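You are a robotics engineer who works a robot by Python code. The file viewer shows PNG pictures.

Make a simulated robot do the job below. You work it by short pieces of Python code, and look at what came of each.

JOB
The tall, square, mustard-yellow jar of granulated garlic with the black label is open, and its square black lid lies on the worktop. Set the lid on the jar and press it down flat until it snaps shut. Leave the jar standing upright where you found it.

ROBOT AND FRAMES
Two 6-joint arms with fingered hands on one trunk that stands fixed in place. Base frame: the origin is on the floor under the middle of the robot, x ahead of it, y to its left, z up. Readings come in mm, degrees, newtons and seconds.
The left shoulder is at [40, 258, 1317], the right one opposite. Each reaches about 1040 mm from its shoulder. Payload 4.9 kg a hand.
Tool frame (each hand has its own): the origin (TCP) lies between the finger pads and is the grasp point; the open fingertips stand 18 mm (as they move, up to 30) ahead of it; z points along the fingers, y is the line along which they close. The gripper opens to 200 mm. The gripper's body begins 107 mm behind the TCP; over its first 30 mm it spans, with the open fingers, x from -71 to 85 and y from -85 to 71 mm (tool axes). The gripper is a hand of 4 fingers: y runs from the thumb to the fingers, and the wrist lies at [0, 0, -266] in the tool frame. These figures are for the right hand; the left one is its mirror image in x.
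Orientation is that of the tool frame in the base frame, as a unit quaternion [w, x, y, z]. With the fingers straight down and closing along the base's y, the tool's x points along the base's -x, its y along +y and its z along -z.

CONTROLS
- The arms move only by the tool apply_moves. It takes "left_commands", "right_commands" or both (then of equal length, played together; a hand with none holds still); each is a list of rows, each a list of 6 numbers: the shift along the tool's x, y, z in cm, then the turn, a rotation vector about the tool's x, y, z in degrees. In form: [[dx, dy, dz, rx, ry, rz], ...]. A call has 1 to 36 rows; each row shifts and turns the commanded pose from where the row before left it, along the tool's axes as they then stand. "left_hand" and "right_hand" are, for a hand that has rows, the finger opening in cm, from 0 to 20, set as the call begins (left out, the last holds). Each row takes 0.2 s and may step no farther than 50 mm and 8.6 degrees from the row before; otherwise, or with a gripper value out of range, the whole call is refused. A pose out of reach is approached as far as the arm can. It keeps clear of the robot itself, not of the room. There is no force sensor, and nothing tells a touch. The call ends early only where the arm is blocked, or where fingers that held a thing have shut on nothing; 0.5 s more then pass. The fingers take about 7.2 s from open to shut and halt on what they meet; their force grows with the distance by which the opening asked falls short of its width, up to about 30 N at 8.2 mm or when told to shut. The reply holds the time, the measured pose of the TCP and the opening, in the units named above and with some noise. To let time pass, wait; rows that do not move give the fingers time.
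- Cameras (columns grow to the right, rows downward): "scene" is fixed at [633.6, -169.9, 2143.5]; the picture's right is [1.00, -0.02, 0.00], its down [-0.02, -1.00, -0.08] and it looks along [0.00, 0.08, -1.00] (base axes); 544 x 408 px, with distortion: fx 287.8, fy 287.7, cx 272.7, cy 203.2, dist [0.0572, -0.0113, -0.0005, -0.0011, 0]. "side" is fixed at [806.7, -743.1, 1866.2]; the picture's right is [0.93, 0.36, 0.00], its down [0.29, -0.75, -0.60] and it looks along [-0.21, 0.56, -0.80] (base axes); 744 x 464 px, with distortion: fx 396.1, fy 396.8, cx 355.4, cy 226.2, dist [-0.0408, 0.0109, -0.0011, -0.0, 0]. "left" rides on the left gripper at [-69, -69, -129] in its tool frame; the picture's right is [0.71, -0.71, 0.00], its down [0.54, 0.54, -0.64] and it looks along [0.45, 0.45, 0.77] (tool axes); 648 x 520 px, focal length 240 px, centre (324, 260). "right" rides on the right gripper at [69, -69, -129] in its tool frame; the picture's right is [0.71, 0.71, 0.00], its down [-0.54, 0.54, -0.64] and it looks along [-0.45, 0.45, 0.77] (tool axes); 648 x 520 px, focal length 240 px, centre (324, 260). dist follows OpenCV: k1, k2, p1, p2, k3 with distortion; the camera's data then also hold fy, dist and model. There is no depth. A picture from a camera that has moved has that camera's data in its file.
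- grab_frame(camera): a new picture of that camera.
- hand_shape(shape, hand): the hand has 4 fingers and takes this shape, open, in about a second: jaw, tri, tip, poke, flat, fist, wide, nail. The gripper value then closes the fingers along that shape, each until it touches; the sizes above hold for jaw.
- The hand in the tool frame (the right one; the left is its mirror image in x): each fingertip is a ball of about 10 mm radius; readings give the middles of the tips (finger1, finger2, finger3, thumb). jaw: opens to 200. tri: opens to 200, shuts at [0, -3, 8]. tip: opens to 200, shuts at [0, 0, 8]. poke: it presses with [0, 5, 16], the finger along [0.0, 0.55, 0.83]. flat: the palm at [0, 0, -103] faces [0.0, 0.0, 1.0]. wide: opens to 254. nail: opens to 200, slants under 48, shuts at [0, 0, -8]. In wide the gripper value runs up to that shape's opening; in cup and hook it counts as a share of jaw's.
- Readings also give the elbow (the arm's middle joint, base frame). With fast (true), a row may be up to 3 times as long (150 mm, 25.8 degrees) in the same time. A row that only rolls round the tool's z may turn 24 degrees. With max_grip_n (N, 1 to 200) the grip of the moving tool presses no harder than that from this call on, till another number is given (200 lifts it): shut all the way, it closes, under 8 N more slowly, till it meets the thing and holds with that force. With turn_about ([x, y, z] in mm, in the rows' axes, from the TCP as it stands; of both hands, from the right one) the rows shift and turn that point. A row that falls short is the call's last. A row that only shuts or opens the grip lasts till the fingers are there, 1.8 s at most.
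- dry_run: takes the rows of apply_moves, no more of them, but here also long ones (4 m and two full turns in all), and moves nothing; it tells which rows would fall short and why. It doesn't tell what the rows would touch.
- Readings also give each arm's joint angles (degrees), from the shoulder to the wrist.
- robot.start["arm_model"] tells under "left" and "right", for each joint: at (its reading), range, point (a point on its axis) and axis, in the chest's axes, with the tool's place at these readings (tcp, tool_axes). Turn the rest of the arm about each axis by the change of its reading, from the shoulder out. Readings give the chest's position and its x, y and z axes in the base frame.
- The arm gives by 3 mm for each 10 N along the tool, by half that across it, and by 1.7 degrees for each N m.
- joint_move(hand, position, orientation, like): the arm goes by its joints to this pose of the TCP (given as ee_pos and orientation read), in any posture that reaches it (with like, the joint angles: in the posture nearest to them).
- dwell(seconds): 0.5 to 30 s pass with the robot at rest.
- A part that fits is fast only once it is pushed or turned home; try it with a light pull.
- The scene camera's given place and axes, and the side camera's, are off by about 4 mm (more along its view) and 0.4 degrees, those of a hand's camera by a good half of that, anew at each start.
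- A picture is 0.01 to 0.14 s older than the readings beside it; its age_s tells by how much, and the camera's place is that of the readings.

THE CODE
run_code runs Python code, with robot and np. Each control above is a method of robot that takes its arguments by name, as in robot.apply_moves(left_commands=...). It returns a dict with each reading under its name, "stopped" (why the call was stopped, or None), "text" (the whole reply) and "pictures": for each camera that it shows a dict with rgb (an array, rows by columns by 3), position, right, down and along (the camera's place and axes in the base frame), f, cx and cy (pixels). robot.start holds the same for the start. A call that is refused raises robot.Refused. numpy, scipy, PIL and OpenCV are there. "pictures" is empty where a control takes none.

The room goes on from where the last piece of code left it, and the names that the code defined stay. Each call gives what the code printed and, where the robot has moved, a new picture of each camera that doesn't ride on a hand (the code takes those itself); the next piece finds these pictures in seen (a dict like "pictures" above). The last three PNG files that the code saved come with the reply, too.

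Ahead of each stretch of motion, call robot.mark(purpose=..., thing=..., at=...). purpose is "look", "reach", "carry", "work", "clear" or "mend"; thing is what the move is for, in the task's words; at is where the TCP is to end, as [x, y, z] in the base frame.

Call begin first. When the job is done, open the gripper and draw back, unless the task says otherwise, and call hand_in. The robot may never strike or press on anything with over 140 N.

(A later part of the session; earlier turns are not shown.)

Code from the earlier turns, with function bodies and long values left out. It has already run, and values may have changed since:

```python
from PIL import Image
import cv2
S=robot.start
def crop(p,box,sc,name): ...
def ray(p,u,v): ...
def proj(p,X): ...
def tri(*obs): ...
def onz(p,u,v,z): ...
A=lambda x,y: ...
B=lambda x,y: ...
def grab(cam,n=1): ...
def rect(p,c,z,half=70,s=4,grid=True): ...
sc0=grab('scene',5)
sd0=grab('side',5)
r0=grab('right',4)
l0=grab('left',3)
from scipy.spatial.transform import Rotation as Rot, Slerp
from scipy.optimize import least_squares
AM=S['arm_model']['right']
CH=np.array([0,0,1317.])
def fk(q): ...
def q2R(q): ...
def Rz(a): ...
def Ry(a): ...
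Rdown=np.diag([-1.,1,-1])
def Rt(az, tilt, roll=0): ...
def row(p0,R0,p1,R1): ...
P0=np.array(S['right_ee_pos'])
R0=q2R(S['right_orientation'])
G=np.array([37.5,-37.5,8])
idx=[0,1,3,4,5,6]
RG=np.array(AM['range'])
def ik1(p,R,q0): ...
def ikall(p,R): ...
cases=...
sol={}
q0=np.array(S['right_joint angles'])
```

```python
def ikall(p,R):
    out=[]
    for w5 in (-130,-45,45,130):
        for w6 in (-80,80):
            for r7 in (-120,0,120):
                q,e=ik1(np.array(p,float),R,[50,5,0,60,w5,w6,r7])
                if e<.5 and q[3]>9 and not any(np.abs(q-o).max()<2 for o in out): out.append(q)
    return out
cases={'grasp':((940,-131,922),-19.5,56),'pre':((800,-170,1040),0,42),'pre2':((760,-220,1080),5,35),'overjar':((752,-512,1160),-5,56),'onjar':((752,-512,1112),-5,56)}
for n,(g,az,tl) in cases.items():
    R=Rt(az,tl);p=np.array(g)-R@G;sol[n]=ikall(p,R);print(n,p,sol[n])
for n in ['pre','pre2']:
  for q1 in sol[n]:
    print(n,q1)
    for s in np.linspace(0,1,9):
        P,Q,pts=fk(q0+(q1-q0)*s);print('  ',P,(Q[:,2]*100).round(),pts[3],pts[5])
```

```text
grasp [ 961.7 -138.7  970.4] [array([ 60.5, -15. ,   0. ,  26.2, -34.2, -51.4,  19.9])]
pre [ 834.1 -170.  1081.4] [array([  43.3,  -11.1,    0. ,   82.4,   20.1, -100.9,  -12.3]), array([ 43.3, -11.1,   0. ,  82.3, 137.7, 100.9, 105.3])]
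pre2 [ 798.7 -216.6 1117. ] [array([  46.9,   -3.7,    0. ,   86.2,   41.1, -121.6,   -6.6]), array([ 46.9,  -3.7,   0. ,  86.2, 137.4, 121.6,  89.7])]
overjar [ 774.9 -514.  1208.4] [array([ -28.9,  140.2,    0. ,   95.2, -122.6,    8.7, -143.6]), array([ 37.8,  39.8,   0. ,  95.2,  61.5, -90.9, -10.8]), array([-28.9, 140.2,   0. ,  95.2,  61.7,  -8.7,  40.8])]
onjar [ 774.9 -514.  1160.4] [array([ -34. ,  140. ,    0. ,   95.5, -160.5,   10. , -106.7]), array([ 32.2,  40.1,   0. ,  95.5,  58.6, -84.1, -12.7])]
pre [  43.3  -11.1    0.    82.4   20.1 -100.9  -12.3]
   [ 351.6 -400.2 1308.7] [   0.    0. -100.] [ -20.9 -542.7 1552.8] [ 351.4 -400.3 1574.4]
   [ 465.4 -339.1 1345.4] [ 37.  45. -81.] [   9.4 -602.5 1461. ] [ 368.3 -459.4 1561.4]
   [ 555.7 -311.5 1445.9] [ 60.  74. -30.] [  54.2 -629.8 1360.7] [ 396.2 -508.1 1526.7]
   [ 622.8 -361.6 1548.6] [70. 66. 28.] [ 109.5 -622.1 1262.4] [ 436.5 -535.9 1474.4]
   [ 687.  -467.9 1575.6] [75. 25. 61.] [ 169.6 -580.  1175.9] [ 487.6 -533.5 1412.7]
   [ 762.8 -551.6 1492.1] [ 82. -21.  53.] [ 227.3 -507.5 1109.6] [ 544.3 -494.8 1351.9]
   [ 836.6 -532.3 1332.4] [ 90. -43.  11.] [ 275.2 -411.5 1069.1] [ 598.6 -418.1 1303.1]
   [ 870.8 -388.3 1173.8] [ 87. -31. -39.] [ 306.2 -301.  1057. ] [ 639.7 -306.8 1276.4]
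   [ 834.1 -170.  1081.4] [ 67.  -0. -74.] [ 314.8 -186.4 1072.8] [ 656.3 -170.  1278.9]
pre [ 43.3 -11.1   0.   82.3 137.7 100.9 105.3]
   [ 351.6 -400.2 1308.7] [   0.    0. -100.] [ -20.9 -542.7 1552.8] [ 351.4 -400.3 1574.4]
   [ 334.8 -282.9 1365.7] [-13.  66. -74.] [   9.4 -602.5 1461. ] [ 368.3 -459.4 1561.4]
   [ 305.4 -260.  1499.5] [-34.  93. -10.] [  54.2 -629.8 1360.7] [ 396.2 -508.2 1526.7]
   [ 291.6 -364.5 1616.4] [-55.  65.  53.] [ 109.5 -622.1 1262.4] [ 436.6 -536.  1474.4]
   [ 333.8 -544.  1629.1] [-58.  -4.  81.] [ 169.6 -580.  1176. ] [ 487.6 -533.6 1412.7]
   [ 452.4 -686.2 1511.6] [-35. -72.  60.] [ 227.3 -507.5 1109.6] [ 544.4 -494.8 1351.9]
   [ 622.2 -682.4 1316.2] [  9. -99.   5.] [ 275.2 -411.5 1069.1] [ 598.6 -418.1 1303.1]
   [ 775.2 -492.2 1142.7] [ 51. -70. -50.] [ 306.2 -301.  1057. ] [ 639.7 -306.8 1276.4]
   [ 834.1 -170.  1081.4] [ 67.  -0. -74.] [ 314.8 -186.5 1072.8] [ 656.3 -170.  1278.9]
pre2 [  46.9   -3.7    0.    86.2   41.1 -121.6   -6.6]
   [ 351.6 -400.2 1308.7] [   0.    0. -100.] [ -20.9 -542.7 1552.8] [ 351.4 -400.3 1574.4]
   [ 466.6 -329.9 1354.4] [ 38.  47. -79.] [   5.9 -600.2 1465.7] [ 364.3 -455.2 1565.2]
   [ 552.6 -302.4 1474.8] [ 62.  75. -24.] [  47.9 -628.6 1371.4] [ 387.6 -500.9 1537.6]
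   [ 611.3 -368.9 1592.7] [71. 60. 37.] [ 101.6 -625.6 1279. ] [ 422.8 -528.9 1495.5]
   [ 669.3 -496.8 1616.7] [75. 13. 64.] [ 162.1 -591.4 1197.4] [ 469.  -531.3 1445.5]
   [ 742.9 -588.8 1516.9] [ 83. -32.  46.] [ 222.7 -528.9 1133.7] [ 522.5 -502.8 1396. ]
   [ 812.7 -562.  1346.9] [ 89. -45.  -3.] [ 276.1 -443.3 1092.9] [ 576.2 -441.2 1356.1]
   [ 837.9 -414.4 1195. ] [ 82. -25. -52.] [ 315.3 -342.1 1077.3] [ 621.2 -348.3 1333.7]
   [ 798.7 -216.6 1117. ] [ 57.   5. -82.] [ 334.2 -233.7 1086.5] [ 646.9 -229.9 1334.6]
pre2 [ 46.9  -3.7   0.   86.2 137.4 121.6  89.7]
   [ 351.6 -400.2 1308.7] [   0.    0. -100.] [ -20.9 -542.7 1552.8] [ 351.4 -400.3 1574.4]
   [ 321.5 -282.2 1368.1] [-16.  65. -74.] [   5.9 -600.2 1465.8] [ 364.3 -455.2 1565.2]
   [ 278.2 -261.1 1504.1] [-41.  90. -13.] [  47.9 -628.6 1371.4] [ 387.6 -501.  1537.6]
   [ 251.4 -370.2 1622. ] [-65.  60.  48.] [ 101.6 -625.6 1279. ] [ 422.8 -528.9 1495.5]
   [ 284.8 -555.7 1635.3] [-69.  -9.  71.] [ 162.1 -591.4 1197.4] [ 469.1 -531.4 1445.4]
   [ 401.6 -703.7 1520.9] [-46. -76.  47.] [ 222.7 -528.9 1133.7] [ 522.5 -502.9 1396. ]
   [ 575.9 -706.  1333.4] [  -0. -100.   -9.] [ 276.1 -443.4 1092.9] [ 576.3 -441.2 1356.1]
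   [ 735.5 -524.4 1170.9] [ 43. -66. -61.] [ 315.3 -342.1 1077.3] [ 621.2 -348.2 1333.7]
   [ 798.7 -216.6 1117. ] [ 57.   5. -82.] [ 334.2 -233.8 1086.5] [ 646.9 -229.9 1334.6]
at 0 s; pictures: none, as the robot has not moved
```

```python
from scipy.optimize import minimize
Rpre=Rt(-3,48);Ppre=np.array([815,-160,1020])-Rpre@G
qpre,e=ik1(Ppre,Rpre,sol['pre'][0]);print(qpre,e)
def plen(qa,qb,n=10):
    F=[fk(qa+(qb-qa)*s) for s in np.linspace(0,1,n+1)]
    P=np.array([f[0] for f in F]);L=np.linalg.norm(np.diff(P,axis=0),axis=1).sum()
    A_=sum(Rot.from_matrix(F[i][1].T@F[i+1][1]).magnitude() for i in range(n))
    d=P[-1]-P[0];s=np.clip((P-P[0])@d/(d@d),0,1);dev=np.linalg.norm(P-P[0]-s[:,None]*d,axis=1).max()
    return L,A_,dev,min(P[0,2],P[-1,2])-P[:,2].min()
def cost(x):
    q=np.zeros(7);q[idx]=x;L,A_,dev,sink=plen(q0,q);P,Q,_=fk(q)
    return L+np.linalg.norm(P-Ppre)+120*(A_+Rot.from_matrix(Q.T@Rpre).magnitude())+3*max(0,dev-150)+3*max(0,sink-30)
for j6,j2 in [(-20,72),(-35,65),(-50,55)]:
    r=minimize(cost,[10,55,110,70,-50,0],bounds=[(-40,80),(0,j2),(60,135),(-150,150),(-120,j6),(-160,160)],method='L-BFGS-B')
    q=np.zeros(7);q[idx]=r.x;print(q,r.fun,plen(q0,q))
    for s in np.linspace(0,1,7):
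        P,Q,pts=fk(q0+(q-q0)*s);print('  ',P,(Q[:,2]*100).round(),pts[3],pts[5])
    qq=q;sl=Slerp([0,1],Rot.from_matrix([Q,Rpre]))
    for s in np.linspace(0,1,9)[1:]:
        qq,e=ik1(P+(Ppre-P)*s,sl(s).as_matrix(),qq);print('     c',qq,round(e,1))
    sol[j6]=q
```

```text
[ 39.2 -13.6   0.   83.    9.8 -88.7 -14.6] 8.353483507889148e-13
[-24.3  72.    0.  122.4 -97.1 -20.  136.7] 986.9430665360969 (np.float64(368.14857082971514), 1.7575034564242649, np.float64(23.925212187352862), np.float64(0.0))
   [ 351.6 -400.2 1308.7] [   0.    0. -100.] [ -20.9 -542.7 1552.8] [ 351.4 -400.3 1574.4]
   [ 445.  -393.1 1246.7] [ 21.  10. -97.] [  24.3 -579.3 1509. ] [ 389.8 -418.8 1505.3]
   [ 522.6 -365.5 1194.6] [ 40.  25. -88.] [  57.  -606.7 1452.8] [ 415.4 -432.8 1428.3]
   [ 579.1 -332.2 1158.4] [ 57.  41. -71.] [  74.  -624.2 1388.5] [ 426.6 -441.7 1346.3]
   [ 612.7 -307.9 1138.7] [ 72.  52. -47.] [  73.8 -631.1 1321.2] [ 422.3 -445.5 1262.8]
   [ 622.  -302.5 1131.4] [ 83.  53. -19.] [  56.1 -627.3 1256.1] [ 402.6 -443.8 1181.4]
   [ 604.9 -318.2 1130.2] [89. 45.  9.] [  22.5 -613.  1198.4] [ 368.4 -436.8 1105.4]
     c [-12.5  52.9   0.  122.9  39.5 -10.5 -15.4] 0.0
     c [ -3.1  37.2   0.  122.3  49.8 -33.7 -25.2] 0.0
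     c [  4.9  23.1   0.  120.1  47.1 -52.9 -25. ] 0.0
     c [ 12.   11.1   0.  116.3  41.2 -67.2 -24.4] 0.0
     c [ 18.6   1.5   0.  110.9  33.4 -76.8 -23.6] 0.0
     c [ 25.   -5.7   0.  103.7  24.9 -82.8 -22. ] 0.0
     c [ 31.7 -10.6   0.   94.5  16.8 -86.4 -19.1] 0.0
     c [ 39.2 -13.6   0.   83.    9.8 -88.7 -14.6] 0.0
[ -28.8   65.     0.   121.5 -101.6  -35.   138.1] 1098.3221710762077 (np.float64(402.4248946792961), 1.9689764572820436, np.float64(58.32766142211011), np.float64(0.0))
   [ 351.6 -400.2 1308.7] [   0.    0. -100.] [ -20.9 -542.7 1552.8] [ 351.4 -400.3 1574.4]
   [ 456.7 -392.9 1241.5] [ 24.  11. -97.] [  28.4 -583.1 1502.8] [ 393.3 -421.4 1498. ]
   [ 541.4 -362.1 1187.7] [ 46.  28. -84.] [  61.9 -611.9 1438.1] [ 419.7 -436.9 1411.8]
   [ 598.6 -328.1 1153.8] [ 64.  44. -63.] [  75.6 -627.9 1364.7] [ 428.1 -446.1 1319.9]
   [ 625.5 -309.1 1138.6] [ 78.  52. -33.] [  67.8 -630.6 1289.7] [ 417.4 -448.6 1227.2]
   [ 619.8 -314.3 1134.9] [87. 49. -1.] [  39.1 -619.9 1220.3] [ 388.  -444.2 1138.4]
   [ 578.8 -340.7 1134.4] [89. 35. 29.] [  -7.3 -596.3 1163. ] [ 341.6 -433.  1058.2]
     c [-19.7  52.3   0.  123.3 -85.2 -11.6 103.2] 0.0
     c [-10.5  38.5   0.  123.6  25.2 -17.3 -13.2] 0.0
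     c [ -1.6  24.5   0.  122.3  36.5 -38.5 -24.9] 0.0
     c [  6.7  11.9   0.  119.   34.8 -56.3 -26.3] 0.0
     c [ 14.5   1.5   0.  113.6  29.2 -69.3 -25.7] 0.0
     c [ 22.3  -6.    0.  106.   22.1 -78.2 -23.6] 0.0
     c [ 30.3 -10.9   0.   95.9  15.2 -84.4 -19.9] 0.0
     c [ 39.2 -13.6   0.   83.    9.8 -88.7 -14.6] 0.0
[ -29.2   55.     0.   117.4 -113.7  -50.   147.2] 1246.9630834880359 (np.float64(453.1294435252434), 2.1898846502849967, np.float64(108.44740103048454), np.float64(0.0))
   [ 351.6 -400.2 1308.7] [   0.    0. -100.] [ -20.9 -542.7 1552.8] [ 351.4 -400.3 1574.4]
   [ 474.8 -399.  1243.2] [ 30.  11. -95.] [  30.8 -588.3 1493.5] [ 396.3 -427.8 1495.4]
   [ 572.5 -372.1 1195.8] [ 56.  29. -78.] [  64.  -618.2 1417.3] [ 424.9 -448.4 1403.2]
   [ 632.9 -344.9 1170.3] [ 75.  44. -50.] [  73.7 -630.8 1332.2] [ 433.5 -460.5 1302.5]
   [ 650.1 -335.9 1160.7] [ 87.  48. -15.] [  58.7 -625.7 1247.4] [ 420.1 -463.1 1199.4]
   [ 621.  -348.1 1156.3] [89. 40. 21.] [  20.5 -602.9 1172.1] [ 384.5 -455.5 1100.4]
   [ 546.  -368.6 1148.8] [82. 26. 52.] [ -35.6 -563.7 1114.1] [ 329.  -437.6 1011.9]
     c [ -23.9   48.9    0.   120.7 -112.6  -29.2  131.7] 0.0
     c [-16.6  39.1   0.  122.8 -75.1  -9.1  78.3] 0.0
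     c [ -8.   26.8   0.  123.1  19.9 -21.4 -19.3] 0.0
     c [  1.   13.8   0.  121.   28.  -42.7 -27.9] 0.0
     c [ 10.    2.5   0.  116.3  25.4 -60.1 -28.3] 0.0
     c [ 19.1  -5.9   0.  108.6  19.7 -72.8 -25.8] 0.0
     c [ 28.7 -11.    0.   97.7  13.9 -82.1 -21. ] 0.0
     c [ 39.2 -13.6   0.   83.    9.8 -88.7 -14.6] 0.0
at 0 s; pictures: none, as the robot has not moved
```

```python
def cost(x):
    q=np.zeros(7);q[idx]=x;a=plen(q0,q);b=plen(q,qpre)
    return a[0]+b[0]+120*(a[1]+b[1])+.5*(a[2]+b[2])+3*max(0,a[3]-20)+3*max(0,b[3]-10)
for x0 in ([-15,80,122,-90,0,130],[0,60,120,-30,0,60]):
    r=minimize(cost,x0,bounds=[(-40,80),(0,140),(60,132),(-150,150),(-120,120),(-160,160)],method='L-BFGS-B')
    qm=np.zeros(7);qm[idx]=r.x;print(qm,r.fun,plen(q0,qm),plen(qm,qpre))
    for qa,qb in [(q0,qm),(qm,qpre)]:
      for s in np.linspace(0,1,7):
        P,Q,pts=fk(qa+(qb-qa)*s);print('  ',P,(Q[:,2]*100).round(),(Q@[70,-70,0]).round(),pts[3],pts[5])
```

```text
[  1.8   0.    0.   96.4 -45.6  33.    6.2] 1370.4728909463706 (np.float64(490.46903687940215), 2.9533395869447703, np.float64(66.81779135377919), np.float64(0.0)) (np.float64(266.3182788876803), 1.5403418624747625, np.float64(82.0698111441093), np.float64(7.778657876590387))
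   [ 351.6 -400.2 1308.7] [   0.    0. -100.] [-93. -34.  -0.] [ -20.9 -542.7 1552.8] [ 351.4 -400.3 1574.4]
   [ 425.  -345.4 1272.5] [ 11.  43. -89.] [-68. -61. -38.] [  32.7 -611.8 1440.1] [ 395.5 -460.8 1510.1]
   [ 490.1 -291.1 1257.1] [ 19.  79. -59.] [-36. -49. -78.] [  77.  -630.7 1306. ] [ 438.6 -499.9 1413.2]
   [ 551.2 -253.8 1249.9] [ 29.  94. -16.] [ -7. -15. -98.] [ 104.7 -596.7 1170.4] [ 473.2 -504.2 1292.7]
   [ 610.1 -235.3 1229.8] [44. 86. 24.] [ 17.  18. -96.] [ 113.  -514.6 1054. ] [ 493.3 -465.  1164.8]
   [ 662.4 -219.9 1180.6] [63. 60. 49.] [ 33.  36. -86.] [ 104.2 -396.2  974.8] [ 495.9 -380.6 1050. ]
   [ 699.7 -181.7 1103.2] [82. 29. 50.] [ 36.  42. -82.] [  84.7 -258.1  945.1] [ 483.1 -258.1  969.7]
   [ 699.7 -181.7 1103.2] [82. 29. 50.] [ 36.  42. -82.] [  84.7 -258.1  945.1] [ 483.1 -258.1  969.7]
   [ 766.2 -217.9 1102.6] [92. 10. 37.] [ 31.  34. -87.] [ 124.7 -243.3  952.5] [ 520.5 -243.2 1004.7]
   [ 815.8 -240.4 1091.6] [98. -5. 18.] [ 18.  31. -92.] [ 163.5 -228.6  964.6] [ 554.7 -227.1 1044.4]
   [ 848.4 -243.4 1075.7] [ 99. -13.  -5.] [ -1.  29. -95.] [ 200.5 -213.9  981.5] [ 585.1 -209.8 1088.4]
   [ 863.6 -227.1 1061.9] [ 95. -13. -28.] [-24.  26. -93.] [ 235.1 -199.3 1002.7] [ 611.1 -191.3 1136.4]
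   [ 861.8 -196.8 1056.9] [ 86.  -9. -49.] [-47.  18. -85.] [ 266.6 -184.7 1027.9] [ 632.  -171.8 1188. ]
   [ 844.5 -161.5 1064.8] [ 74.  -4. -67.] [-66.   3. -74.] [ 294.6 -170.3 1056.7] [ 647.3 -151.2 1242.6]
[  1.8   0.    0.   96.4 -45.6  33.    6.2] 1370.4728909206788 (np.float64(490.4681520018457), 2.953346398025467, np.float64(66.81786911543384), np.float64(0.0)) (np.float64(266.3183772362848), 1.5403445092092394, np.float64(82.06903651333346), np.float64(7.7787635271718045))
   [ 351.6 -400.2 1308.7] [   0.    0. -100.] [-93. -34.  -0.] [ -20.9 -542.7 1552.8] [ 351.4 -400.3 1574.4]
   [ 425.  -345.4 1272.5] [ 11.  43. -89.] [-68. -61. -38.] [  32.7 -611.8 1440.1] [ 395.5 -460.8 1510.1]
   [ 490.1 -291.1 1257.1] [ 19.  79. -59.] [-36. -49. -78.] [  77.  -630.7 1306. ] [ 438.6 -499.9 1413.2]
   [ 551.2 -253.8 1249.9] [ 29.  94. -16.] [ -7. -15. -98.] [ 104.7 -596.7 1170.4] [ 473.2 -504.2 1292.7]
   [ 610.1 -235.3 1229.8] [44. 86. 24.] [ 17.  18. -96.] [ 113.  -514.6 1054. ] [ 493.3 -465.  1164.8]
   [ 662.4 -219.9 1180.6] [63. 60. 49.] [ 33.  36. -86.] [ 104.2 -396.2  974.8] [ 495.9 -380.6 1050. ]
   [ 699.7 -181.7 1103.2] [82. 29. 50.] [ 36.  42. -82.] [  84.7 -258.1  945.1] [ 483.1 -258.1  969.7]
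   [ 699.7 -181.7 1103.2] [82. 29. 50.] [ 36.  42. -82.] [  84.7 -258.1  945.1] [ 483.1 -258.1  969.7]
   [ 766.2 -217.9 1102.6] [92. 10. 37.] [ 31.  34. -87.] [ 124.7 -243.3  952.5] [ 520.5 -243.2 1004.7]
   [ 815.8 -240.4 1091.6] [98. -5. 18.] [ 18.  31. -92.] [ 163.5 -228.6  964.6] [ 554.7 -227.1 1044.4]
   [ 848.4 -243.4 1075.7] [ 99. -13.  -5.] [ -1.  29. -95.] [ 200.5 -213.9  981.5] [ 585.1 -209.8 1088.4]
   [ 863.6 -227.1 1061.9] [ 95. -13. -28.] [-24.  26. -93.] [ 235.1 -199.3 1002.7] [ 611.1 -191.3 1136.4]
   [ 861.8 -196.8 1056.9] [ 86.  -9. -49.] [-47.  18. -85.] [ 266.6 -184.7 1027.9] [ 632.  -171.8 1188. ]
   [ 844.5 -161.5 1064.8] [ 74.  -4. -67.] [-66.   3. -74.] [ 294.6 -170.3 1056.7] [ 647.3 -151.2 1242.6]
at 0 s; pictures: none, as the robot has not moved
```

```python
for qm in [(-10,50,0,118,-10,-20,35),(-10,45,0,114,-30,-18,50),(-5,40,0,114,10,-25,15),(-12,55,0,114,-50,-12,75)]:
    qm=np.array(qm,float);print(qm,plen(q0,qm),plen(qm,qpre))
    for s in np.linspace(0,1,7):
        P,Q,pts=fk(q0+(qm-q0)*s);print('  ',P,(Q[:,2]*100).round(),(Q@[70,-70,0]).round(),pts[3],pts[5])
    qq=qm;sl=Slerp([0,1],Rot.from_matrix([Q,Rpre]))
    for s in np.linspace(0,1,9)[1:5]:
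        qq,e=ik1(P+(Ppre-P)*s,sl(s).as_matrix(),qq);print('     c',qq,round(e,1))
```

```text
[-10.  50.   0. 118. -10. -20.  35.] (np.float64(576.8223607906792), 2.718968007754177, np.float64(184.6686806999002), np.float64(0.0)) (np.float64(479.451912256544), 1.2674303920037666, np.float64(131.54976131547127), np.float64(35.62132337325693))
   [ 351.6 -400.2 1308.7] [   0.    0. -100.] [-93. -34.  -0.] [ -20.9 -542.7 1552.8] [ 351.4 -400.3 1574.4]
   [ 423.4 -329.8 1268.4] [ 14.  37. -92.] [-70. -60. -35.] [  22.4 -590.8 1488.1] [ 386.4 -428.6 1512.2]
   [ 487.  -263.3 1264. ] [ 28.  70. -66.] [-43. -52. -73.] [  54.7 -620.9 1409.1] [ 413.5 -448.6 1439.6]
   [ 550.2 -235.2 1280.2] [ 45.  84. -30.] [-19. -23. -94.] [  72.5 -631.2 1321.4] [ 430.5 -458.9 1359.3]
   [ 613.4 -260.9 1280.8] [67. 74.  2.] [ -0.   3. -99.] [  73.8 -621.3 1232. ] [ 435.7 -458.3 1275. ]
   [ 662.4 -326.6 1229.7] [88. 45. 15.] [  8.  16. -97.] [  59.1 -591.7 1147.7] [ 428.4 -446.3 1190.9]
   [ 673.7 -396.7 1114.4] [99. 10.  1.] [ -1.  20. -97.] [  30.6 -543.9 1075.1] [ 409.3 -423.1 1111.3]
     c [ -2.6  38.2   0.  118.   19.9 -31.3   0.8] 0.0
     c [  4.2  26.9   0.  117.   28.5 -45.4 -11.2] 0.0
     c [ 10.4  16.4   0.  114.7  29.4 -57.9 -16.4] 0.0
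     c [ 16.1   7.3   0.  111.1  26.9 -67.9 -18.9] 0.0
[-10.  45.   0. 114. -30. -18.  50.] (np.float64(561.5949204654557), 2.627526710026795, np.float64(174.03601967904575), np.float64(0.0)) (np.float64(479.2898448649078), 1.4019977464608975, np.float64(118.22257116897404), np.float64(41.13440961861477))
   [ 351.6 -400.2 1308.7] [   0.    0. -100.] [-93. -34.  -0.] [ -20.9 -542.7 1552.8] [ 351.4 -400.3 1574.4]
   [ 432.9 -343.5 1266.2] [ 17.  34. -93.] [-73. -58. -34.] [  23.8 -593.2 1483.5] [ 388.5 -433.5 1512.2]
   [ 504.7 -286.6 1253. ] [ 33.  65. -69.] [-48. -51. -70.] [  56.8 -623.2 1398.7] [ 418.3 -458.1 1436.6]
   [ 571.2 -261.4 1258.1] [ 50.  79. -35.] [-24. -26. -93.] [  74.2 -630.9 1305.3] [ 437.3 -471.4 1350.7]
   [ 631.8 -284.4 1252.1] [71. 70. -2.] [ -4.   1. -99.] [  74.1 -615.7 1211. ] [ 443.3 -471.5 1258.7]
   [ 674.3 -347.7 1203. ] [90. 41. 14.] [  7.  17. -97.] [  57.2 -578.6 1124. ] [ 435.2 -457.4 1165.9]
   [ 678.7 -421.7 1096.4] [100.   3.   7.] [  6.  22. -96.] [  26.4 -521.9 1051.5] [ 413.7 -428.8 1077.8]
     c [ -3.8  36.1   0.  115.    6.8 -26.    8.9] 0.0
     c [  2.5  26.4   0.  114.7  20.5 -39.   -7.6] 0.0
     c [  8.7  16.8   0.  113.2  24.2 -51.9 -14.6] 0.0
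     c [ 14.7   8.    0.  110.2  23.5 -63.1 -18. ] 0.0
[ -5.  40.   0. 114.  10. -25.  15.] (np.float64(680.0123924582866), 3.047519165045116, np.float64(215.17941709034994), np.float64(0.0)) (np.float64(378.1361641837773), 0.9461765655843924, np.float64(92.67217932363566), np.float64(43.149244137091955))
   [ 351.6 -400.2 1308.7] [   0.    0. -100.] [-93. -34.  -0.] [ -20.9 -542.7 1552.8] [ 351.4 -400.3 1574.4]
   [ 424.9 -316.4 1280.1] [ 14.  45. -88.] [-66. -61. -42.] [  22.9 -595.6 1478.6] [ 386.4 -434.8 1514.8]
   [ 492.  -248.7 1298.7] [ 29.  79. -54.] [-33. -44. -82.] [  56.9 -625.3 1388.8] [ 415.9 -459.2 1441.9]
   [ 563.1 -238.5 1332.7] [ 48.  87. -10.] [ -5.  -8. -99.] [  77.1 -629.9 1290.7] [ 436.8 -470.8 1358.8]
   [ 636.  -289.6 1326.4] [71. 67. 21.] [ 13.  17. -97.] [  81.7 -608.9 1192.6] [ 446.9 -467.5 1270. ]
   [ 689.9 -363.3 1239.5] [92. 32. 22.] [ 14.  26. -95.] [  71.  -563.9 1103. ] [ 445.1 -448.2 1180.8]
   [ 696.7 -401.2 1078.6] [100.   5.  -7.] [ -8.  29. -94.] [  47.7 -497.9 1029.4] [ 431.9 -413.2 1097.1]
     c [  0.9  31.2   0.  114.   23.3 -36.9  -1.3] 0.0
     c [  6.7  22.3   0.  113.1  27.5 -49.   -8.9] 0.0
     c [ 12.2  13.8   0.  111.   27.5 -59.7 -13.2] 0.0
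     c [ 17.5   6.1   0.  107.9  25.2 -68.7 -15.7] 0.0
[-12.  55.   0. 114. -50. -12.  75.] (np.float64(485.07161047402775), 2.241741688111555, np.float64(131.42406007101573), np.float64(0.0)) (np.float64(573.1807162979326), 1.7929597377801128, np.float64(145.5298836643565), np.float64(32.705306584348364))
   [ 351.6 -400.2 1308.7] [   0.    0. -100.] [-93. -34.  -0.] [ -20.9 -542.7 1552.8] [ 351.4 -400.3 1574.4]
   [ 434.6 -361.  1262.9] [ 17.  26. -95.] [-78. -54. -29.] [  22.1 -588.3 1492.9] [ 388.2 -431.  1515. ]
   [ 507.9 -316.  1236.2] [ 34.  52. -78.] [-59. -52. -60.] [  53.8 -618.2 1419.2] [ 417.4 -455.3 1443.6]
   [ 572.3 -288.8 1225.4] [ 51.  69. -52.] [-40. -34. -84.] [  71.1 -630.8 1337.1] [ 436.1 -471.3 1362.3]
   [ 627.1 -296.2 1215.2] [ 70.  68. -22.] [-21. -10. -96.] [  72.1 -625.7 1252.5] [ 442.1 -477.4 1274.5]
   [ 665.1 -341.4 1185. ] [87. 49.  0.] [ -6.  10. -98.] [  56.9 -602.9 1171.8] [ 434.  -472.5 1184.4]
   [ 672.9 -412.3 1119.9] [98. 16.  9.] [  5.  21. -97.] [  27.5 -563.7 1100.9] [ 411.8 -455.8 1096.5]
     c [ -4.7  44.1   0.  115.3  17.  -19.7   2.9] 0.0
     c [  2.4  32.7   0.  115.3  31.4 -36.  -13.4] 0.0
     c [  8.9  21.4   0.  113.9  33.2 -51.2 -18.3] 0.0
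     c [ 15.   11.1   0.  111.1  30.6 -63.7 -20.3] 0.0
at 0 s; pictures: none, as the robot has not moved
```

```python
TIPS=np.array([[110,0,8],[0,110,8],[-110,0,8],[0,-110,8],[80,-80,-135]])
def clear(P,Q):
    X=P+TIPS@Q.T
    d=np.hypot(np.maximum(0,np.hypot(X[:,0]-752,X[:,1]+512)-55),np.maximum(0,X[:,2]-1110))
    return round(d.min()),round(X[:,2].min())
for qm in [(-6,18,0,108,-45,10,35),(-6,15,0,108,-35,-12,28),(-5,25,0,112,-55,20,45)]:
    qm=np.array(qm,float);print(qm,np.array(plen(q0,qm)),np.array(plen(qm,qpre)))
    for qa,qb in [(q0,qm),(qm,qpre)]:
      for s in np.linspace(0,1,6)[1:]:
        P,Q,pts=fk(qa+(qb-qa)*s);print('  ',P,(Q[:,2]*100).round(),(Q@[70,-70,0]).round(),pts[3],pts[5],clear(P,Q))
```

```text
[ -6.  18.   0. 108. -45.  10.  35.] [498.8   2.7 112.1   0. ] [357.3   1.5 128.5  23.8]
   [ 441.4 -332.2 1256.5] [ 15.  45. -88.] [-67. -60. -43.] [  38.8 -613.3 1435.9] [ 400.4 -452.9 1489.6] (265, 1199)
   [ 517.9 -267.4 1238.4] [ 30.  80. -52.] [-35. -41. -83.] [  77.9 -630.  1293.7] [ 438.9 -480.7 1375.7] (216, 1156)
   [ 588.6 -242.8 1229.6] [49. 87. -6.] [ -8.  -2. -99.] [  88.2 -590.3 1150.9] [ 458.3 -473.9 1244.9] (204, 1125)
   [ 649.4 -261.1 1185.2] [73. 63. 26.] [ 11.  27. -95.] [  71.  -500.2 1032.9] [ 454.8 -428.  1115.3] (168, 1041)
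   [ 680.4 -285.7 1076.6] [94. 22. 26.] [ 16.  39. -90.] [  35.5 -373.4  960.7] [ 431.  -345.1 1006.8] (85, 939)
   [ 744.6 -339.  1077.6] [98. -6. 18.] [ 18.  33. -91.] [  92.1 -333.6  953.9] [ 483.6 -322.  1031. ] (24, 950)
   [ 792.6 -354.7 1061.8] [ 97. -24.  -2.] [  6.  32. -94.] [ 149.8 -292.9  960.6] [ 534.7 -290.8 1066.2] (9, 957)
   [ 827.5 -324.7 1044.7] [ 93. -28. -26.] [-17.  31. -93.] [ 205.  -251.8  980.8] [ 581.5 -251.6 1113.3] (59, 951)
   [ 846.7 -254.8 1042.6] [ 85. -19. -49.] [-44.  24. -85.] [ 254.3 -210.8 1013.5] [ 620.3 -204.8 1172.5] (144, 962)
   [ 844.5 -161.5 1064.8] [ 74.  -4. -67.] [-66.   3. -74.] [ 294.6 -170.3 1056.7] [ 647.3 -151.2 1242.6] (223, 1002)
[ -6.  15.   0. 108. -35. -12.  28.] [606.1   3.  172.2   0. ] [321.7   1.1  83.6  16.1]
   [ 454.7 -323.7 1262.1] [ 20.  49. -85.] [-62. -60. -49.] [  39.9 -614.5 1432.3] [ 401.  -453.6 1487.7] (263, 1203)
   [ 543.4 -262.  1260.6] [ 39.  82. -42.] [-24. -34. -90.] [  79.3 -629.3 1286. ] [ 439.7 -480.3 1371.1] (207, 1182)
   [ 624.7 -263.7 1258.3] [62. 78.  8.] [  7.   4. -99.] [  89.2 -584.8 1140.6] [ 458.9 -470.3 1238.2] (178, 1135)
   [ 686.1 -315.7 1187.7] [87. 39. 30.] [ 22.  24. -94.] [  70.9 -488.1 1023. ] [ 454.8 -419.5 1108.3] (94, 1040)
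   [ 694.7 -347.9 1026.1] [99. -6.  9.] [ 10.  30. -94.] [  34.9 -354.7  955.1] [ 430.5 -331.  1002.6] (34, 907)
   [ 741.8 -371.4 1019.8] [ 97. -23.  -3.] [  4.  29. -95.] [  92.2 -318.2  951. ] [ 483.7 -309.  1028.6] (0, 916)
   [ 782.  -361.5 1011.6] [ 93. -31. -20.] [-11.  30. -94.] [ 150.  -281.2  959.7] [ 534.9 -279.8 1065.4] (3, 917)
   [ 815.3 -318.1 1011.7] [ 88. -28. -38.] [-30.  29. -90.] [ 204.9 -244.   981. ] [ 581.4 -243.5 1113.5] (63, 925)
   [ 837.9 -247.7 1028.4] [ 82. -18. -54.] [-50.  21. -83.] [ 254.  -206.9 1013.9] [ 620.1 -200.5 1173. ] (149, 952)
   [ 844.5 -161.5 1064.8] [ 74.  -4. -67.] [-66.   3. -74.] [ 294.6 -170.3 1056.7] [ 647.3 -151.2 1242.6] (223, 1002)
[ -5.  25.   0. 112. -55.  20.  45.] [427.2   2.5  70.4   0. ] [445.7   1.8 173.2   6. ]
   [ 433.1 -339.2 1252.8] [ 14.  40. -90.] [-70. -60. -37.] [  35.9 -610.4 1444.2] [ 396.6 -446.6 1493.1] (261, 1201)
   [ 501.1 -272.5 1226.1] [ 26.  75. -61.] [-42. -48. -76.] [  74.4 -631.  1311.8] [ 432.  -471.  1388.6] (223, 1147)
   [ 562.  -231.5 1217.3] [ 42.  89. -20.] [-16. -14. -97.] [  87.4 -601.9 1176. ] [ 451.  -467.  1270.8] (221, 1133)
   [ 617.2 -229.  1196.7] [63. 76. 16.] [  4.  18. -97.] [  74.7 -526.8 1058.3] [ 450.5 -431.3 1153.3] (208, 1063)
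   [ 656.6 -250.8 1135.1] [84. 43. 32.] [ 16.  35. -91.] [  43.2 -415.8  977.3] [ 432.2 -365.7 1051.1] (152, 988)
   [ 733.2 -329.4 1150. ] [95.  6. 32.] [ 28.  31. -90.] [  96.5 -368.9  963.7] [ 481.8 -345.4 1065.6] (81, 1005)
   [ 788.5 -370.6 1127.6] [ 97. -21.  14.] [ 20.  29. -93.] [ 152.7 -320.   965.2] [ 531.7 -313.5 1090.4] (46, 1003)
   [ 828.6 -352.3 1088.7] [ 94. -31. -15.] [ -5.  30. -94.] [ 207.3 -270.   982.1] [ 579.  -270.1 1127.7] (46, 993)
   [ 850.1 -275.3 1061.4] [ 87. -22. -44.] [-38.  25. -88.] [ 255.9 -219.8 1013.3] [ 619.2 -215.6 1178.6] (125, 978)
   [ 844.5 -161.5 1064.8] [ 74.  -4. -67.] [-66.   3. -74.] [ 294.6 -170.3 1056.7] [ 647.3 -151.2 1242.6] (223, 1002)
at 0 s; pictures: none, as the robot has not moved
```

```python
qm=np.array((2,-3,0,101,-43,27,8.));print(np.array(plen(q0,qm)),np.array(plen(qm,qpre)))
cl=[clear(*fk(qa+(qb-qa)*s)[:2]) for qa,qb in [(q0,qm),(qm,qpre)] for s in np.linspace(0,1,9)];print(cl)
def R2q(R):
    x,y,z,w=Rot.from_matrix(R).as_quat();return [float(w),float(x),float(y),float(z)]
assert min(c[0] for c in cl)>100 and min(c[1] for c in cl)>950
Pm,Rm,_=fk(qm)
robot.mark(purpose='reach',thing='square black lid',at=[962,-139,971])
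r=robot.joint_move(hand='right',position=Pm.tolist(),orientation=R2q(Rm),like=qm.tolist());print(r['text'])
```

```text
[480.9   3.1  70.4   0. ] [260.8   1.5  75.1   3.2]
[(317, 1301), (278, 1232), (255, 1189), (234, 1177), (236, 1165), (219, 1120), (231, 1078), (223, 1032), (190, 983), (190, 983), (159, 985), (141, 986), (136, 987), (146, 992), (166, 981), (192, 978), (214, 985), (223, 1002)]
Traceback (most recent call last):
  File "code11", line 9, in <module>
    r=robot.joint_move(hand='right',position=Pm.tolist(),orientation=R2q(Rm),like=qm.tolist());print(r['text'])
Refused: it found no way there; nothing moved
at 0 s; pictures: scene, side
```

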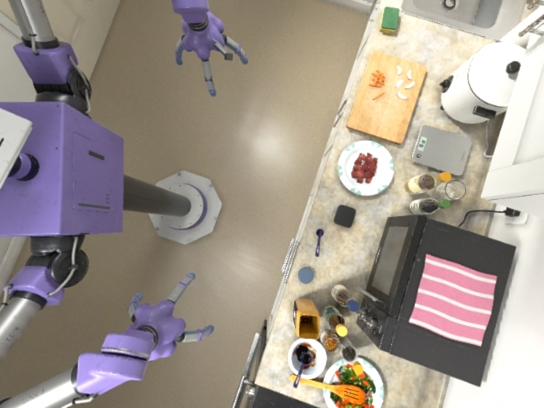

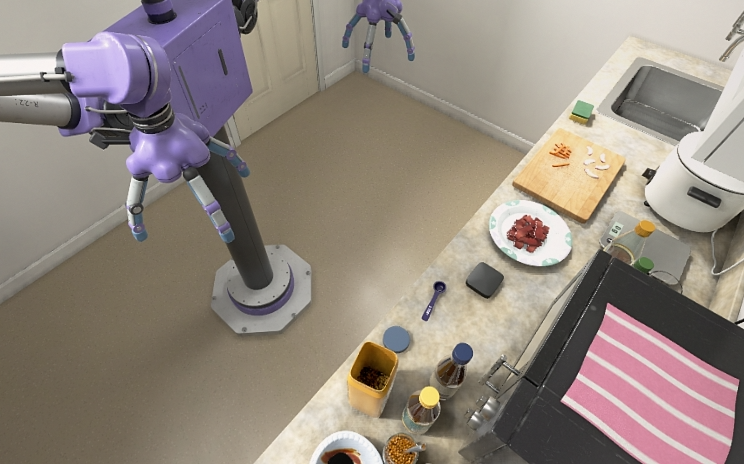

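```python
for qq in [(2,-3,0,101,-43,27,8),(8,0,0,101,-43,27,8),(2,10,0,108,-50,30,25),(-5,25,0,112,-55,20,45),(-15,70,0,122,-85,30,110),(10,-5,0,105,-25,-15,10),(-10,50,0,118,-10,-20,35),tuple(qpre)]:
    P,Q,_=fk(np.array(qq,float));print(qq,P,robot.dry_run(right_commands=[row(P0,R0,P,Q)])['text'].split('\n')[0])
```

```text
(2, -3, 0, 101, -43, 27, 8) [ 699.3 -185.7 1143.9] right hand would fall short: row 1 (row 1: the arm can't take that pose from this posture; short by 371.0 mm and 105.0 degrees; another posture of the arm reaches the last pose)
(8, 0, 0, 101, -43, 27, 8) [ 714.3 -196.1 1210.3] right hand would fall short: row 1 (row 1: the arm can't take that pose from this posture; short by 357.0 mm and 107.0 degrees; another posture of the arm reaches the last pose)
(2, 10, 0, 108, -50, 30, 25) [ 666.5 -203.  1201.1] right hand would fall short: row 1 (row 1: the arm can't take that pose from this posture; short by 329.0 mm and 106.0 degrees; another posture of the arm reaches the last pose)
(-5, 25, 0, 112, -55, 20, 45) [ 656.6 -250.8 1135.1] right hand would fall short: row 1 (row 1: the arm can't take that pose from this posture; short by 326.0 mm and 93.0 degrees; another posture of the arm reaches the last pose)
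(-15, 70, 0, 122, -85, 30, 110) [ 565.9 -258.8 1051.1] right hand would fall short: row 1 (row 1: the arm can't take that pose from this posture; short by 287.0 mm and 53.0 degrees; another posture of the arm reaches the last pose)
(10, -5, 0, 105, -25, -15, 10) [ 768.5 -261.9 1154.2] right hand would fall short: row 1 (row 1: the arm can't take that pose from this posture; short by 346.0 mm and 84.0 degrees; another posture of the arm reaches the last pose)
(-10, 50, 0, 118, -10, -20, 35) [ 673.7 -396.7 1114.4] right hand would fall short: row 1 (row 1: the arm can't take that pose from this posture; short by 315.0 mm and 78.0 degrees; another posture of the arm reaches the last pose)
(np.float64(39.19860397153772), np.float64(-13.609653887876886), np.float64(0.0), np.float64(82.99403446662579), np.float64(9.785036053040367), np.float64(-88.70735173552592), np.float64(-14.60861560397711)) [ 844.5 -161.5 1064.8] right hand would fall short: row 1 (row 1: joint 2 at its end (1 is at the shoulder); short by 485.0 mm and 43.0 degrees; another posture of the arm reaches the last pose)
at 0 s; pictures: scene, side
```

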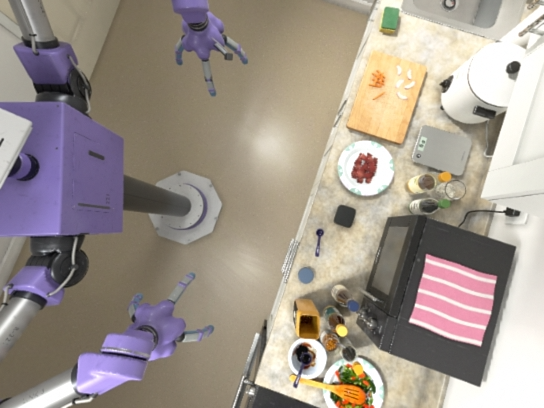

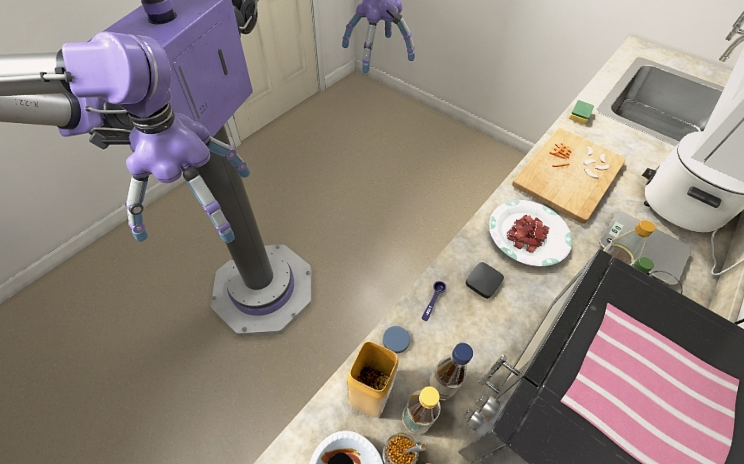

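```python
for qq in [(8,0,0,103,-43,27,8),(2,10,0,108,-50,33,25),(-3,25,0,112,-58,35,45),(-8,50,0,118,-72,38,80),(-10,70,0,122,-82,40,105)]:
    P,Q,_=fk(np.array(qq,float))
    try:
        r=robot.joint_move(hand='right',position=P.tolist(),orientation=R2q(Q),like=[float(a) for a in qq]);print(qq,r['text']);break
    except robot.Refused as e: print(qq,e)
```

```text
(8, 0, 0, 103, -43, 27, 8) it found no way there; nothing moved
(2, 10, 0, 108, -50, 33, 25) it found no way there; nothing moved
(-3, 25, 0, 112, -58, 35, 45) it found no way there; nothing moved
(-8, 50, 0, 118, -72, 38, 80) t: 5.2
left_ee_pos: [444.1, 404.8, 1201.1]
left_orientation: [0.0, 0.0, 1.0, 0.0]
left_gripper_width: 199.8
left_shape: jaw
left_fingertips: [[-109.6, -0.3, 8.4], [-0.3, 110.4, 7.6], [110.3, -0.2, 8.2], [-0.2, -109.6, 8.3]]
left_joint angles: [-1.4, 137.2, 0.0, 117.7, -70.0, 81.3, -93.4]
left_elbow: [76.7, 511.3, 1589.8]
right_ee_pos: [582.2, -216.0, 1109.1]
right_orientation: [0.361, 0.087, 0.721, 0.585]
right_gripper_width: 199.7
right_shape: jaw
right_fingertips: [[108.7, -0.6, 8.2], [0.1, 109.2, 7.7], [-109.9, 0.2, 7.9], [0.1, -109.2, 8.3]]
right_joint angles: [-46.4, 130.2, 0.0, 117.9, 67.3, 64.9, -36.5]
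right_elbow: [236.3, -543.4, 1459.5]
chest position: [-0.7, 0.9, 1317.0]
chest axes: [[1.0, 0.0, 0.0001], [0.0, 1.0, 0.0001], [-0.0001, -0.0001, 1.0]]
at 5 s; pictures: scene, side
```

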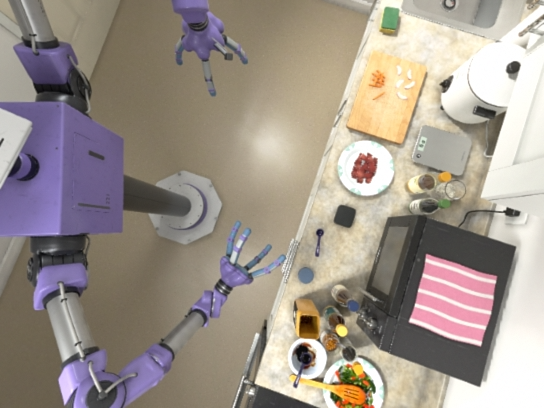

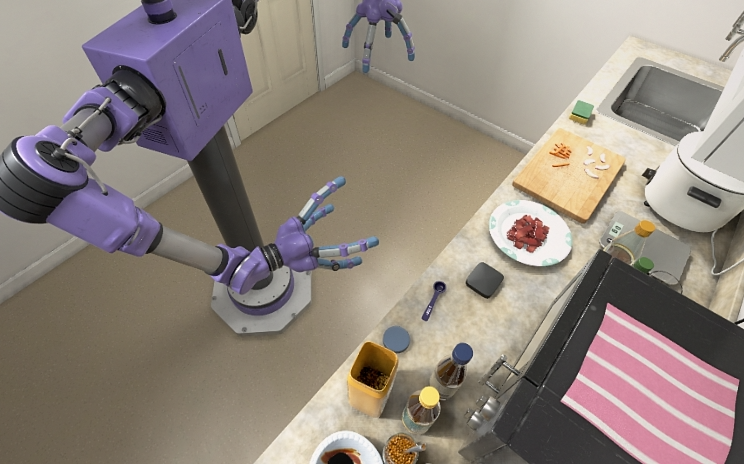

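```python
q1=np.array(r['right_joint angles']);P1=np.array(r['right_ee_pos']);R1=q2R(r['right_orientation'])
def show(qa,qb,n=7):
    print(qa,'->',qb,np.array(plen(qa,qb,20)))
    sl=Slerp([0,1],Rot.from_matrix([fk(qa)[1],fk(qb)[1]]))
    for s in np.linspace(0,1,n)[1:]:
        P,Q,pts=fk(qa+(qb-qa)*s);print('  ',P,(Q[:,2]*100).round(),pts[3],pts[5],clear(P,Q),round(np.degrees((sl(s).inv()*Rot.from_matrix(Q)).magnitude())))
show(q0,q1);show(q0,np.array((-8,50,0,118,-72,38,80.)));show(q1,qpre)
print(ikall(P1,R1))
print(ikall(Ppre,Rpre))
```

```text
[ 22.2 130.3   0.  122.6 -80.  109.1 104.3] -> [-46.4 130.2   0.  117.9  67.3  64.9 -36.5] [556.4   2.8 178.2   0. ]
   [ 336.4 -306.1 1271.9] [-23.  37. -90.] [  27.1 -542.7 1560.1] [ 398.2 -404.  1511. ] (345, 1225) 32
   [ 339.8 -224.8 1270.1] [-35.  69. -64.] [  75.5 -542.8 1557.8] [ 432.  -407.8 1439.3] (413, 1182) 52
   [ 377.9 -169.9 1279.3] [-28.  91. -31.] [ 122.5 -542.9 1545.9] [ 451.5 -411.6 1361.7] (402, 1173) 58
   [ 447.8 -150.1 1268.8] [ -3. 100.  -5.] [ 166.2 -542.9 1524.9] [ 455.6 -415.4 1281.2] (371, 1162) 50
   [ 527.  -167.3 1214.3] [31. 95.  5.] [ 204.9 -543.  1495.7] [ 443.9 -419.3 1200.8] (320, 1105) 30
   [ 581.9 -215.6 1109.3] [62. 78. -5.] [ 237.  -543.1 1459.4] [ 416.6 -423.2 1123.7] (207, 1009) 0
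[ 22.2 130.3   0.  122.6 -80.  109.1 104.3] -> [ -8.  50.   0. 118. -72.  38.  80.] [362.5   1.8  13.6   0. ]
   [ 406.8 -368.7 1256.3] [  8.  23. -97.] [  21.4 -590.8 1488. ] [ 385.2 -428.6 1514.3] (255, 1222) 12
   [ 453.3 -326.3 1211.7] [ 15.  46. -87.] [  53.7 -620.9 1409.2] [ 412.1 -448.6 1443.9] (232, 1153) 20
   [ 492.3 -282.2 1177.8] [ 24.  66. -71.] [  72.4 -631.2 1322. ] [ 429.7 -458.9 1366.1] (234, 1100) 22
   [ 526.2 -245.2 1153.2] [ 34.  80. -49.] [  75.8 -621.3 1232.8] [ 436.5 -458.2 1284.2] (234, 1063) 20
   [ 556.2 -222.  1132.8] [ 47.  84. -26.] [  64.1 -591.7 1148.4] [ 431.9 -446.3 1202.3] (234, 1036) 12
   [ 581.7 -215.7 1109.2] [62. 78. -6.] [  39.1 -543.9 1074.9] [ 416.3 -423.1 1124.4] (207, 1009) 0
[-46.4 130.2   0.  117.9  67.3  64.9 -36.5] -> [ 39.2 -13.6   0.   83.    9.8 -88.7 -14.6] [809.3   1.8 334.3  69.8]
   [ 633.5 -334.4 1139. ] [77. 63. -7.] [ 123.2 -616.3 1387.9] [ 428.1 -502.  1157. ] (86, 1035) 18
   [ 677.2 -450.  1129.5] [93. 37. -7.] [  55.8 -627.8 1259.1] [ 431.3 -548.7 1149.3] (0, 1027) 29
   [ 720.5 -519.2 1080. ] [ 99.   8. -13.] [  60.4 -575.5 1119.2] [ 458.1 -541.7 1115.1] (18, 986) 32
   [ 774.7 -495.2 1017.2] [ 95. -10. -29.] [ 129.2 -468.5 1020.3] [ 521.6 -468.9 1093.6] (7, 937) 27
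   [ 830.4 -363.3  997.2] [ 86. -12. -49.] [ 224.4 -325.2  998. ] [ 601.5 -332.6 1128.7] (31, 924) 16
   [ 844.5 -161.5 1064.8] [ 74.  -4. -67.] [ 294.6 -170.3 1056.7] [ 647.3 -151.2 1242.6] (223, 1002) 0
[array([ -7.9,  49.8,   0. , 117.8, -71.9,  38.1,  79.6]), array([ -7.9,  49.9,   0. , 117.8, 127.8, -38.1, -80.7])]
[array([ 39.2, -13.6,   0. ,  83. ,   9.8, -88.7, -14.6]), array([ 39.2, -13.6,   0. ,  83. , 137.7,  88.7, 113.3])]
at 5 s; pictures: none, as the robot has not moved
```

```python
for qq in [(0,28,0,128,10,-45,-10),(5,25,0,130,0,-45,-5),(5,20,0,128,-10,-40,0),(0,28,0,132,-10,-35,0),(8,15,0,125,0,-50,-10)]:
    qq=np.array(qq,float);show(q1,qq)
    P,Q,_=fk(qq);sl=Slerp([0,1],Rot.from_matrix([Q,Rpre]));print('   alts',ikall(P,Q))
    for s in np.linspace(0,1,5)[1:4]:
        qq,e=ik1(P+(Ppre-P)*s,sl(s).as_matrix(),qq);print('     c',qq,round(e,1))
r1=grab('right',3);Image.fromarray(r1['rgb']).rotate(180).resize((1296,1040),Image.BICUBIC).save('a.png')
sc1=grab('scene',3);sd1=grab('side',3)
crop(sd1,(200,165,400,305),6,'b.png')
```

```text
[-46.4 130.2   0.  117.9  67.3  64.9 -36.5] -> [  0.  28.   0. 128.  10. -45. -10.] [206.    1.2  42.9   4.7]
   [ 569.3 -244.4 1109.6] [64. 76. -9.] [ 157.3 -601.1 1411.1] [ 398.8 -446.9 1133.3] (194, 1012) 8
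   [ 571.1 -264.2 1105.4] [ 70.  71. -11.] [  88.6 -629.1 1334.4] [ 385.1 -451.8 1134.4] (182, 1008) 14
   [ 589.9 -279.1 1105.9] [ 79.  60. -10.] [  42.3 -624.5 1239.2] [ 379.6 -439.1 1133.5] (148, 1007) 16
   [ 620.8 -294.2 1118.6] [89. 44. -7.] [  25.  -587.7 1139.8] [ 383.3 -411.9 1137.4] (112, 1016) 15
   [ 652.4 -313.3 1145.4] [97. 23. -2.] [  37.  -522.1 1051.3] [ 393.8 -374.1 1152. ] (80, 1037) 9
   [ 672.1 -336.4 1180.4] [100.  -2.  -0.] [  72.8 -433.3  987.6] [ 406.5 -330.4 1180.9] (61, 1068) 0
   alts [array([  0.,  28.,   0., 128.,  10., -45., -10.])]
     c [ 10.1   7.6   0.  122.1  17.5 -61.9 -25.8] 0.0
     c [ 19.1  -4.8   0.  112.9  14.5 -74.2 -27.2] 0.0
     c [ 28.5 -11.1   0.  100.1  10.9 -82.8 -22.4] 0.0
[-46.4 130.2   0.  117.9  67.3  64.9 -36.5] -> [  5.  25.   0. 130.   0. -45.  -5.] [254.2   1.3  34.8   0. ]
   [ 566.3 -240.2 1116.5] [63. 77. -8.] [ 154.1 -602.4 1410.5] [ 399.2 -445.7 1137.2] (203, 1017) 10
   [ 568.6 -255.7 1120.1] [69. 72. -8.] [  84.9 -629.7 1330.1] [ 386.6 -448.  1142.3] (189, 1019) 17
   [ 591.3 -267.9 1132. ] [78. 62. -5.] [  42.3 -622.5 1230.5] [ 383.  -432.2 1146.5] (154, 1027) 20
   [ 626.3 -284.1 1161.9] [90. 44.  2.] [  32.9 -581.4 1128.1] [ 388.3 -402.  1157.3] (114, 1048) 18
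   [ 657.6 -310.  1209.9] [97. 20. 11.] [  55.6 -510.3 1040.5] [ 398.8 -362.3 1180.8] (86, 1085) 12
   [ 669.  -345.3 1264.5] [ 98. -10.  17.] [ 102.1 -415.8  983. ] [ 408.5 -318.4 1219.5] (101, 1131) 0
   alts [array([  5.,  25.,   0., 130.,   0., -45.,  -5.]), array([  5. ,  25. ,   0. , 130. , 156.6,  45. , 151.6])]
     c [ 12.7   5.    0.  124.4  10.4 -59.4 -24.6] 0.0
     c [ 20.2  -6.7   0.  115.    9.8 -71.9 -27.2] 0.0
     c [ 28.7 -12.1   0.  101.6   8.4 -81.8 -22.3] 0.0
[-46.4 130.2   0.  117.9  67.3  64.9 -36.5] -> [  5.  20.   0. 128. -10. -40.   0.] [264.4   1.4  37.5   0. ]
   [ 564.9 -242.  1118.6] [63. 78. -6.] [ 151.  -604.5 1406.5] [ 398.7 -448.7 1135. ] (202, 1017) 11
   [ 567.  -258.7 1122.3] [68. 73. -5.] [  79.6 -630.5 1320.7] [ 385.8 -452.5 1136.6] (189, 1017) 18
   [ 591.4 -271.5 1133.7] [78. 62. -1.] [  36.7 -618.7 1215.7] [ 382.9 -436.2 1136.7] (152, 1022) 21
   [ 628.9 -288.5 1163.8] [90. 43.  7.] [  29.  -570.1 1110. ] [ 390.2 -403.7 1144. ] (111, 1042) 20
   [ 661.7 -315.5 1212.7] [97. 17. 18.] [  54.5 -489.7 1023. ] [ 404.1 -359.9 1165.5] (81, 1078) 12
   [ 672.7 -351.8 1267.4] [ 96. -15.  24.] [ 103.2 -385.7  970.6] [ 417.7 -310.8 1204.7] (97, 1126) 0
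   alts [array([  5.,  20.,   0., 128., -10., -40.,  -0.]), array([  5. ,  20. ,   0. , 128. , 149.4,  40. , 159.4])]
     c [ 11.8   3.4   0.  123.3   4.7 -54.  -21.5] 0.0
     c [ 19.4  -7.2   0.  114.8   6.9 -68.2 -25.4] 0.0
     c [ 28.2 -12.2   0.  101.7   7.3 -80.2 -21.6] 0.0
[-46.4 130.2   0.  117.9  67.3  64.9 -36.5] -> [  0.  28.   0. 132. -10. -35.   0.] [256.    1.4  38.6   0. ]
   [ 557.4 -232.6 1114.6] [61. 79. -7.] [ 157.3 -601.1 1411.1] [ 396.2 -443.  1133.2] (212, 1014) 11
   [ 551.9 -241.  1116.7] [64. 76. -7.] [  88.6 -629.1 1334.4] [ 381.  -443.5 1135.8] (214, 1014) 18
   [ 569.4 -247.1 1127.7] [73. 68. -4.] [  42.3 -624.5 1239.2] [ 374.3 -427.2 1138.3] (186, 1020) 21
   [ 602.5 -259.5 1158.5] [85. 52.  4.] [  25.  -587.7 1139.8] [ 376.  -397.9 1147.1] (148, 1042) 20
   [ 634.4 -286.2 1211.2] [95. 28. 17.] [  37.  -522.1 1051.3] [ 383.  -360.4 1167.3] (114, 1080) 12
   [ 645.6 -330.1 1274.2] [96. -4. 28.] [  72.8 -433.3  987.6] [ 390.4 -319.8 1201. ] (124, 1129) 0
   alts [array([ -0.,  28.,   0., 132., -10., -35.,   0.]), array([  0. ,  28. ,   0. , 132. , 152.1,  35. , 162.1])]
     c [  8.6   5.4   0.  127.   10.1 -51.7 -28.8] 0.0
     c [ 17.2  -7.5   0.  117.6   9.9 -67.5 -31.3] 0.0
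     c [ 27.1 -12.8   0.  103.4   8.1 -79.9 -24.5] 0.0
[-46.4 130.2   0.  117.9  67.3  64.9 -36.5] -> [  8.  15.   0. 125.   0. -50. -10.] [247.3   1.4  44.6   0. ]
   [ 573.6 -252.1 1117.4] [65. 76. -7.] [ 147.1 -606.4 1403.5] [ 400.5 -452.8 1136. ] (190, 1016) 10
   [ 582.4 -277.6 1118.4] [73. 68. -7.] [  74.4 -631.  1311.8] [ 389.  -459.  1136.4] (160, 1015) 17
   [ 610.4 -296.8 1124.7] [83. 55. -4.] [  34.2 -614.1 1200.9] [ 388.6 -442.9 1134.3] (117, 1017) 20
   [ 648.9 -314.9 1145.6] [94. 35.  2.] [  33.1 -557.6 1092.2] [ 400.  -407.6 1139.8] (77, 1031) 18
   [ 682.7 -334.2 1180.6] [99.  9.  7.] [  67.  -467.8 1007.8] [ 418.8 -358.7 1161.8] (48, 1060) 11
   [ 697.8 -350.8 1220.5] [ 98. -18.   6.] [ 122.6 -354.7  964.7] [ 436.9 -302.6 1205.1] (56, 1100) 0
   alts [array([  8.,  15.,   0., 125.,   0., -50., -10.]), array([  8. ,  15. ,   0. , 125. , 153.7,  50. , 143.8])]
     c [ 14.8   1.3   0.  119.5   6.3 -62.1 -21.8] 0.0
     c [ 21.8  -7.4   0.  111.    7.1 -73.  -23.7] 0.0
     c [ 29.7 -11.9   0.   99.1   7.6 -82.2 -20.3] 0.0
at 5 s; pictures: a.png, b.png
```

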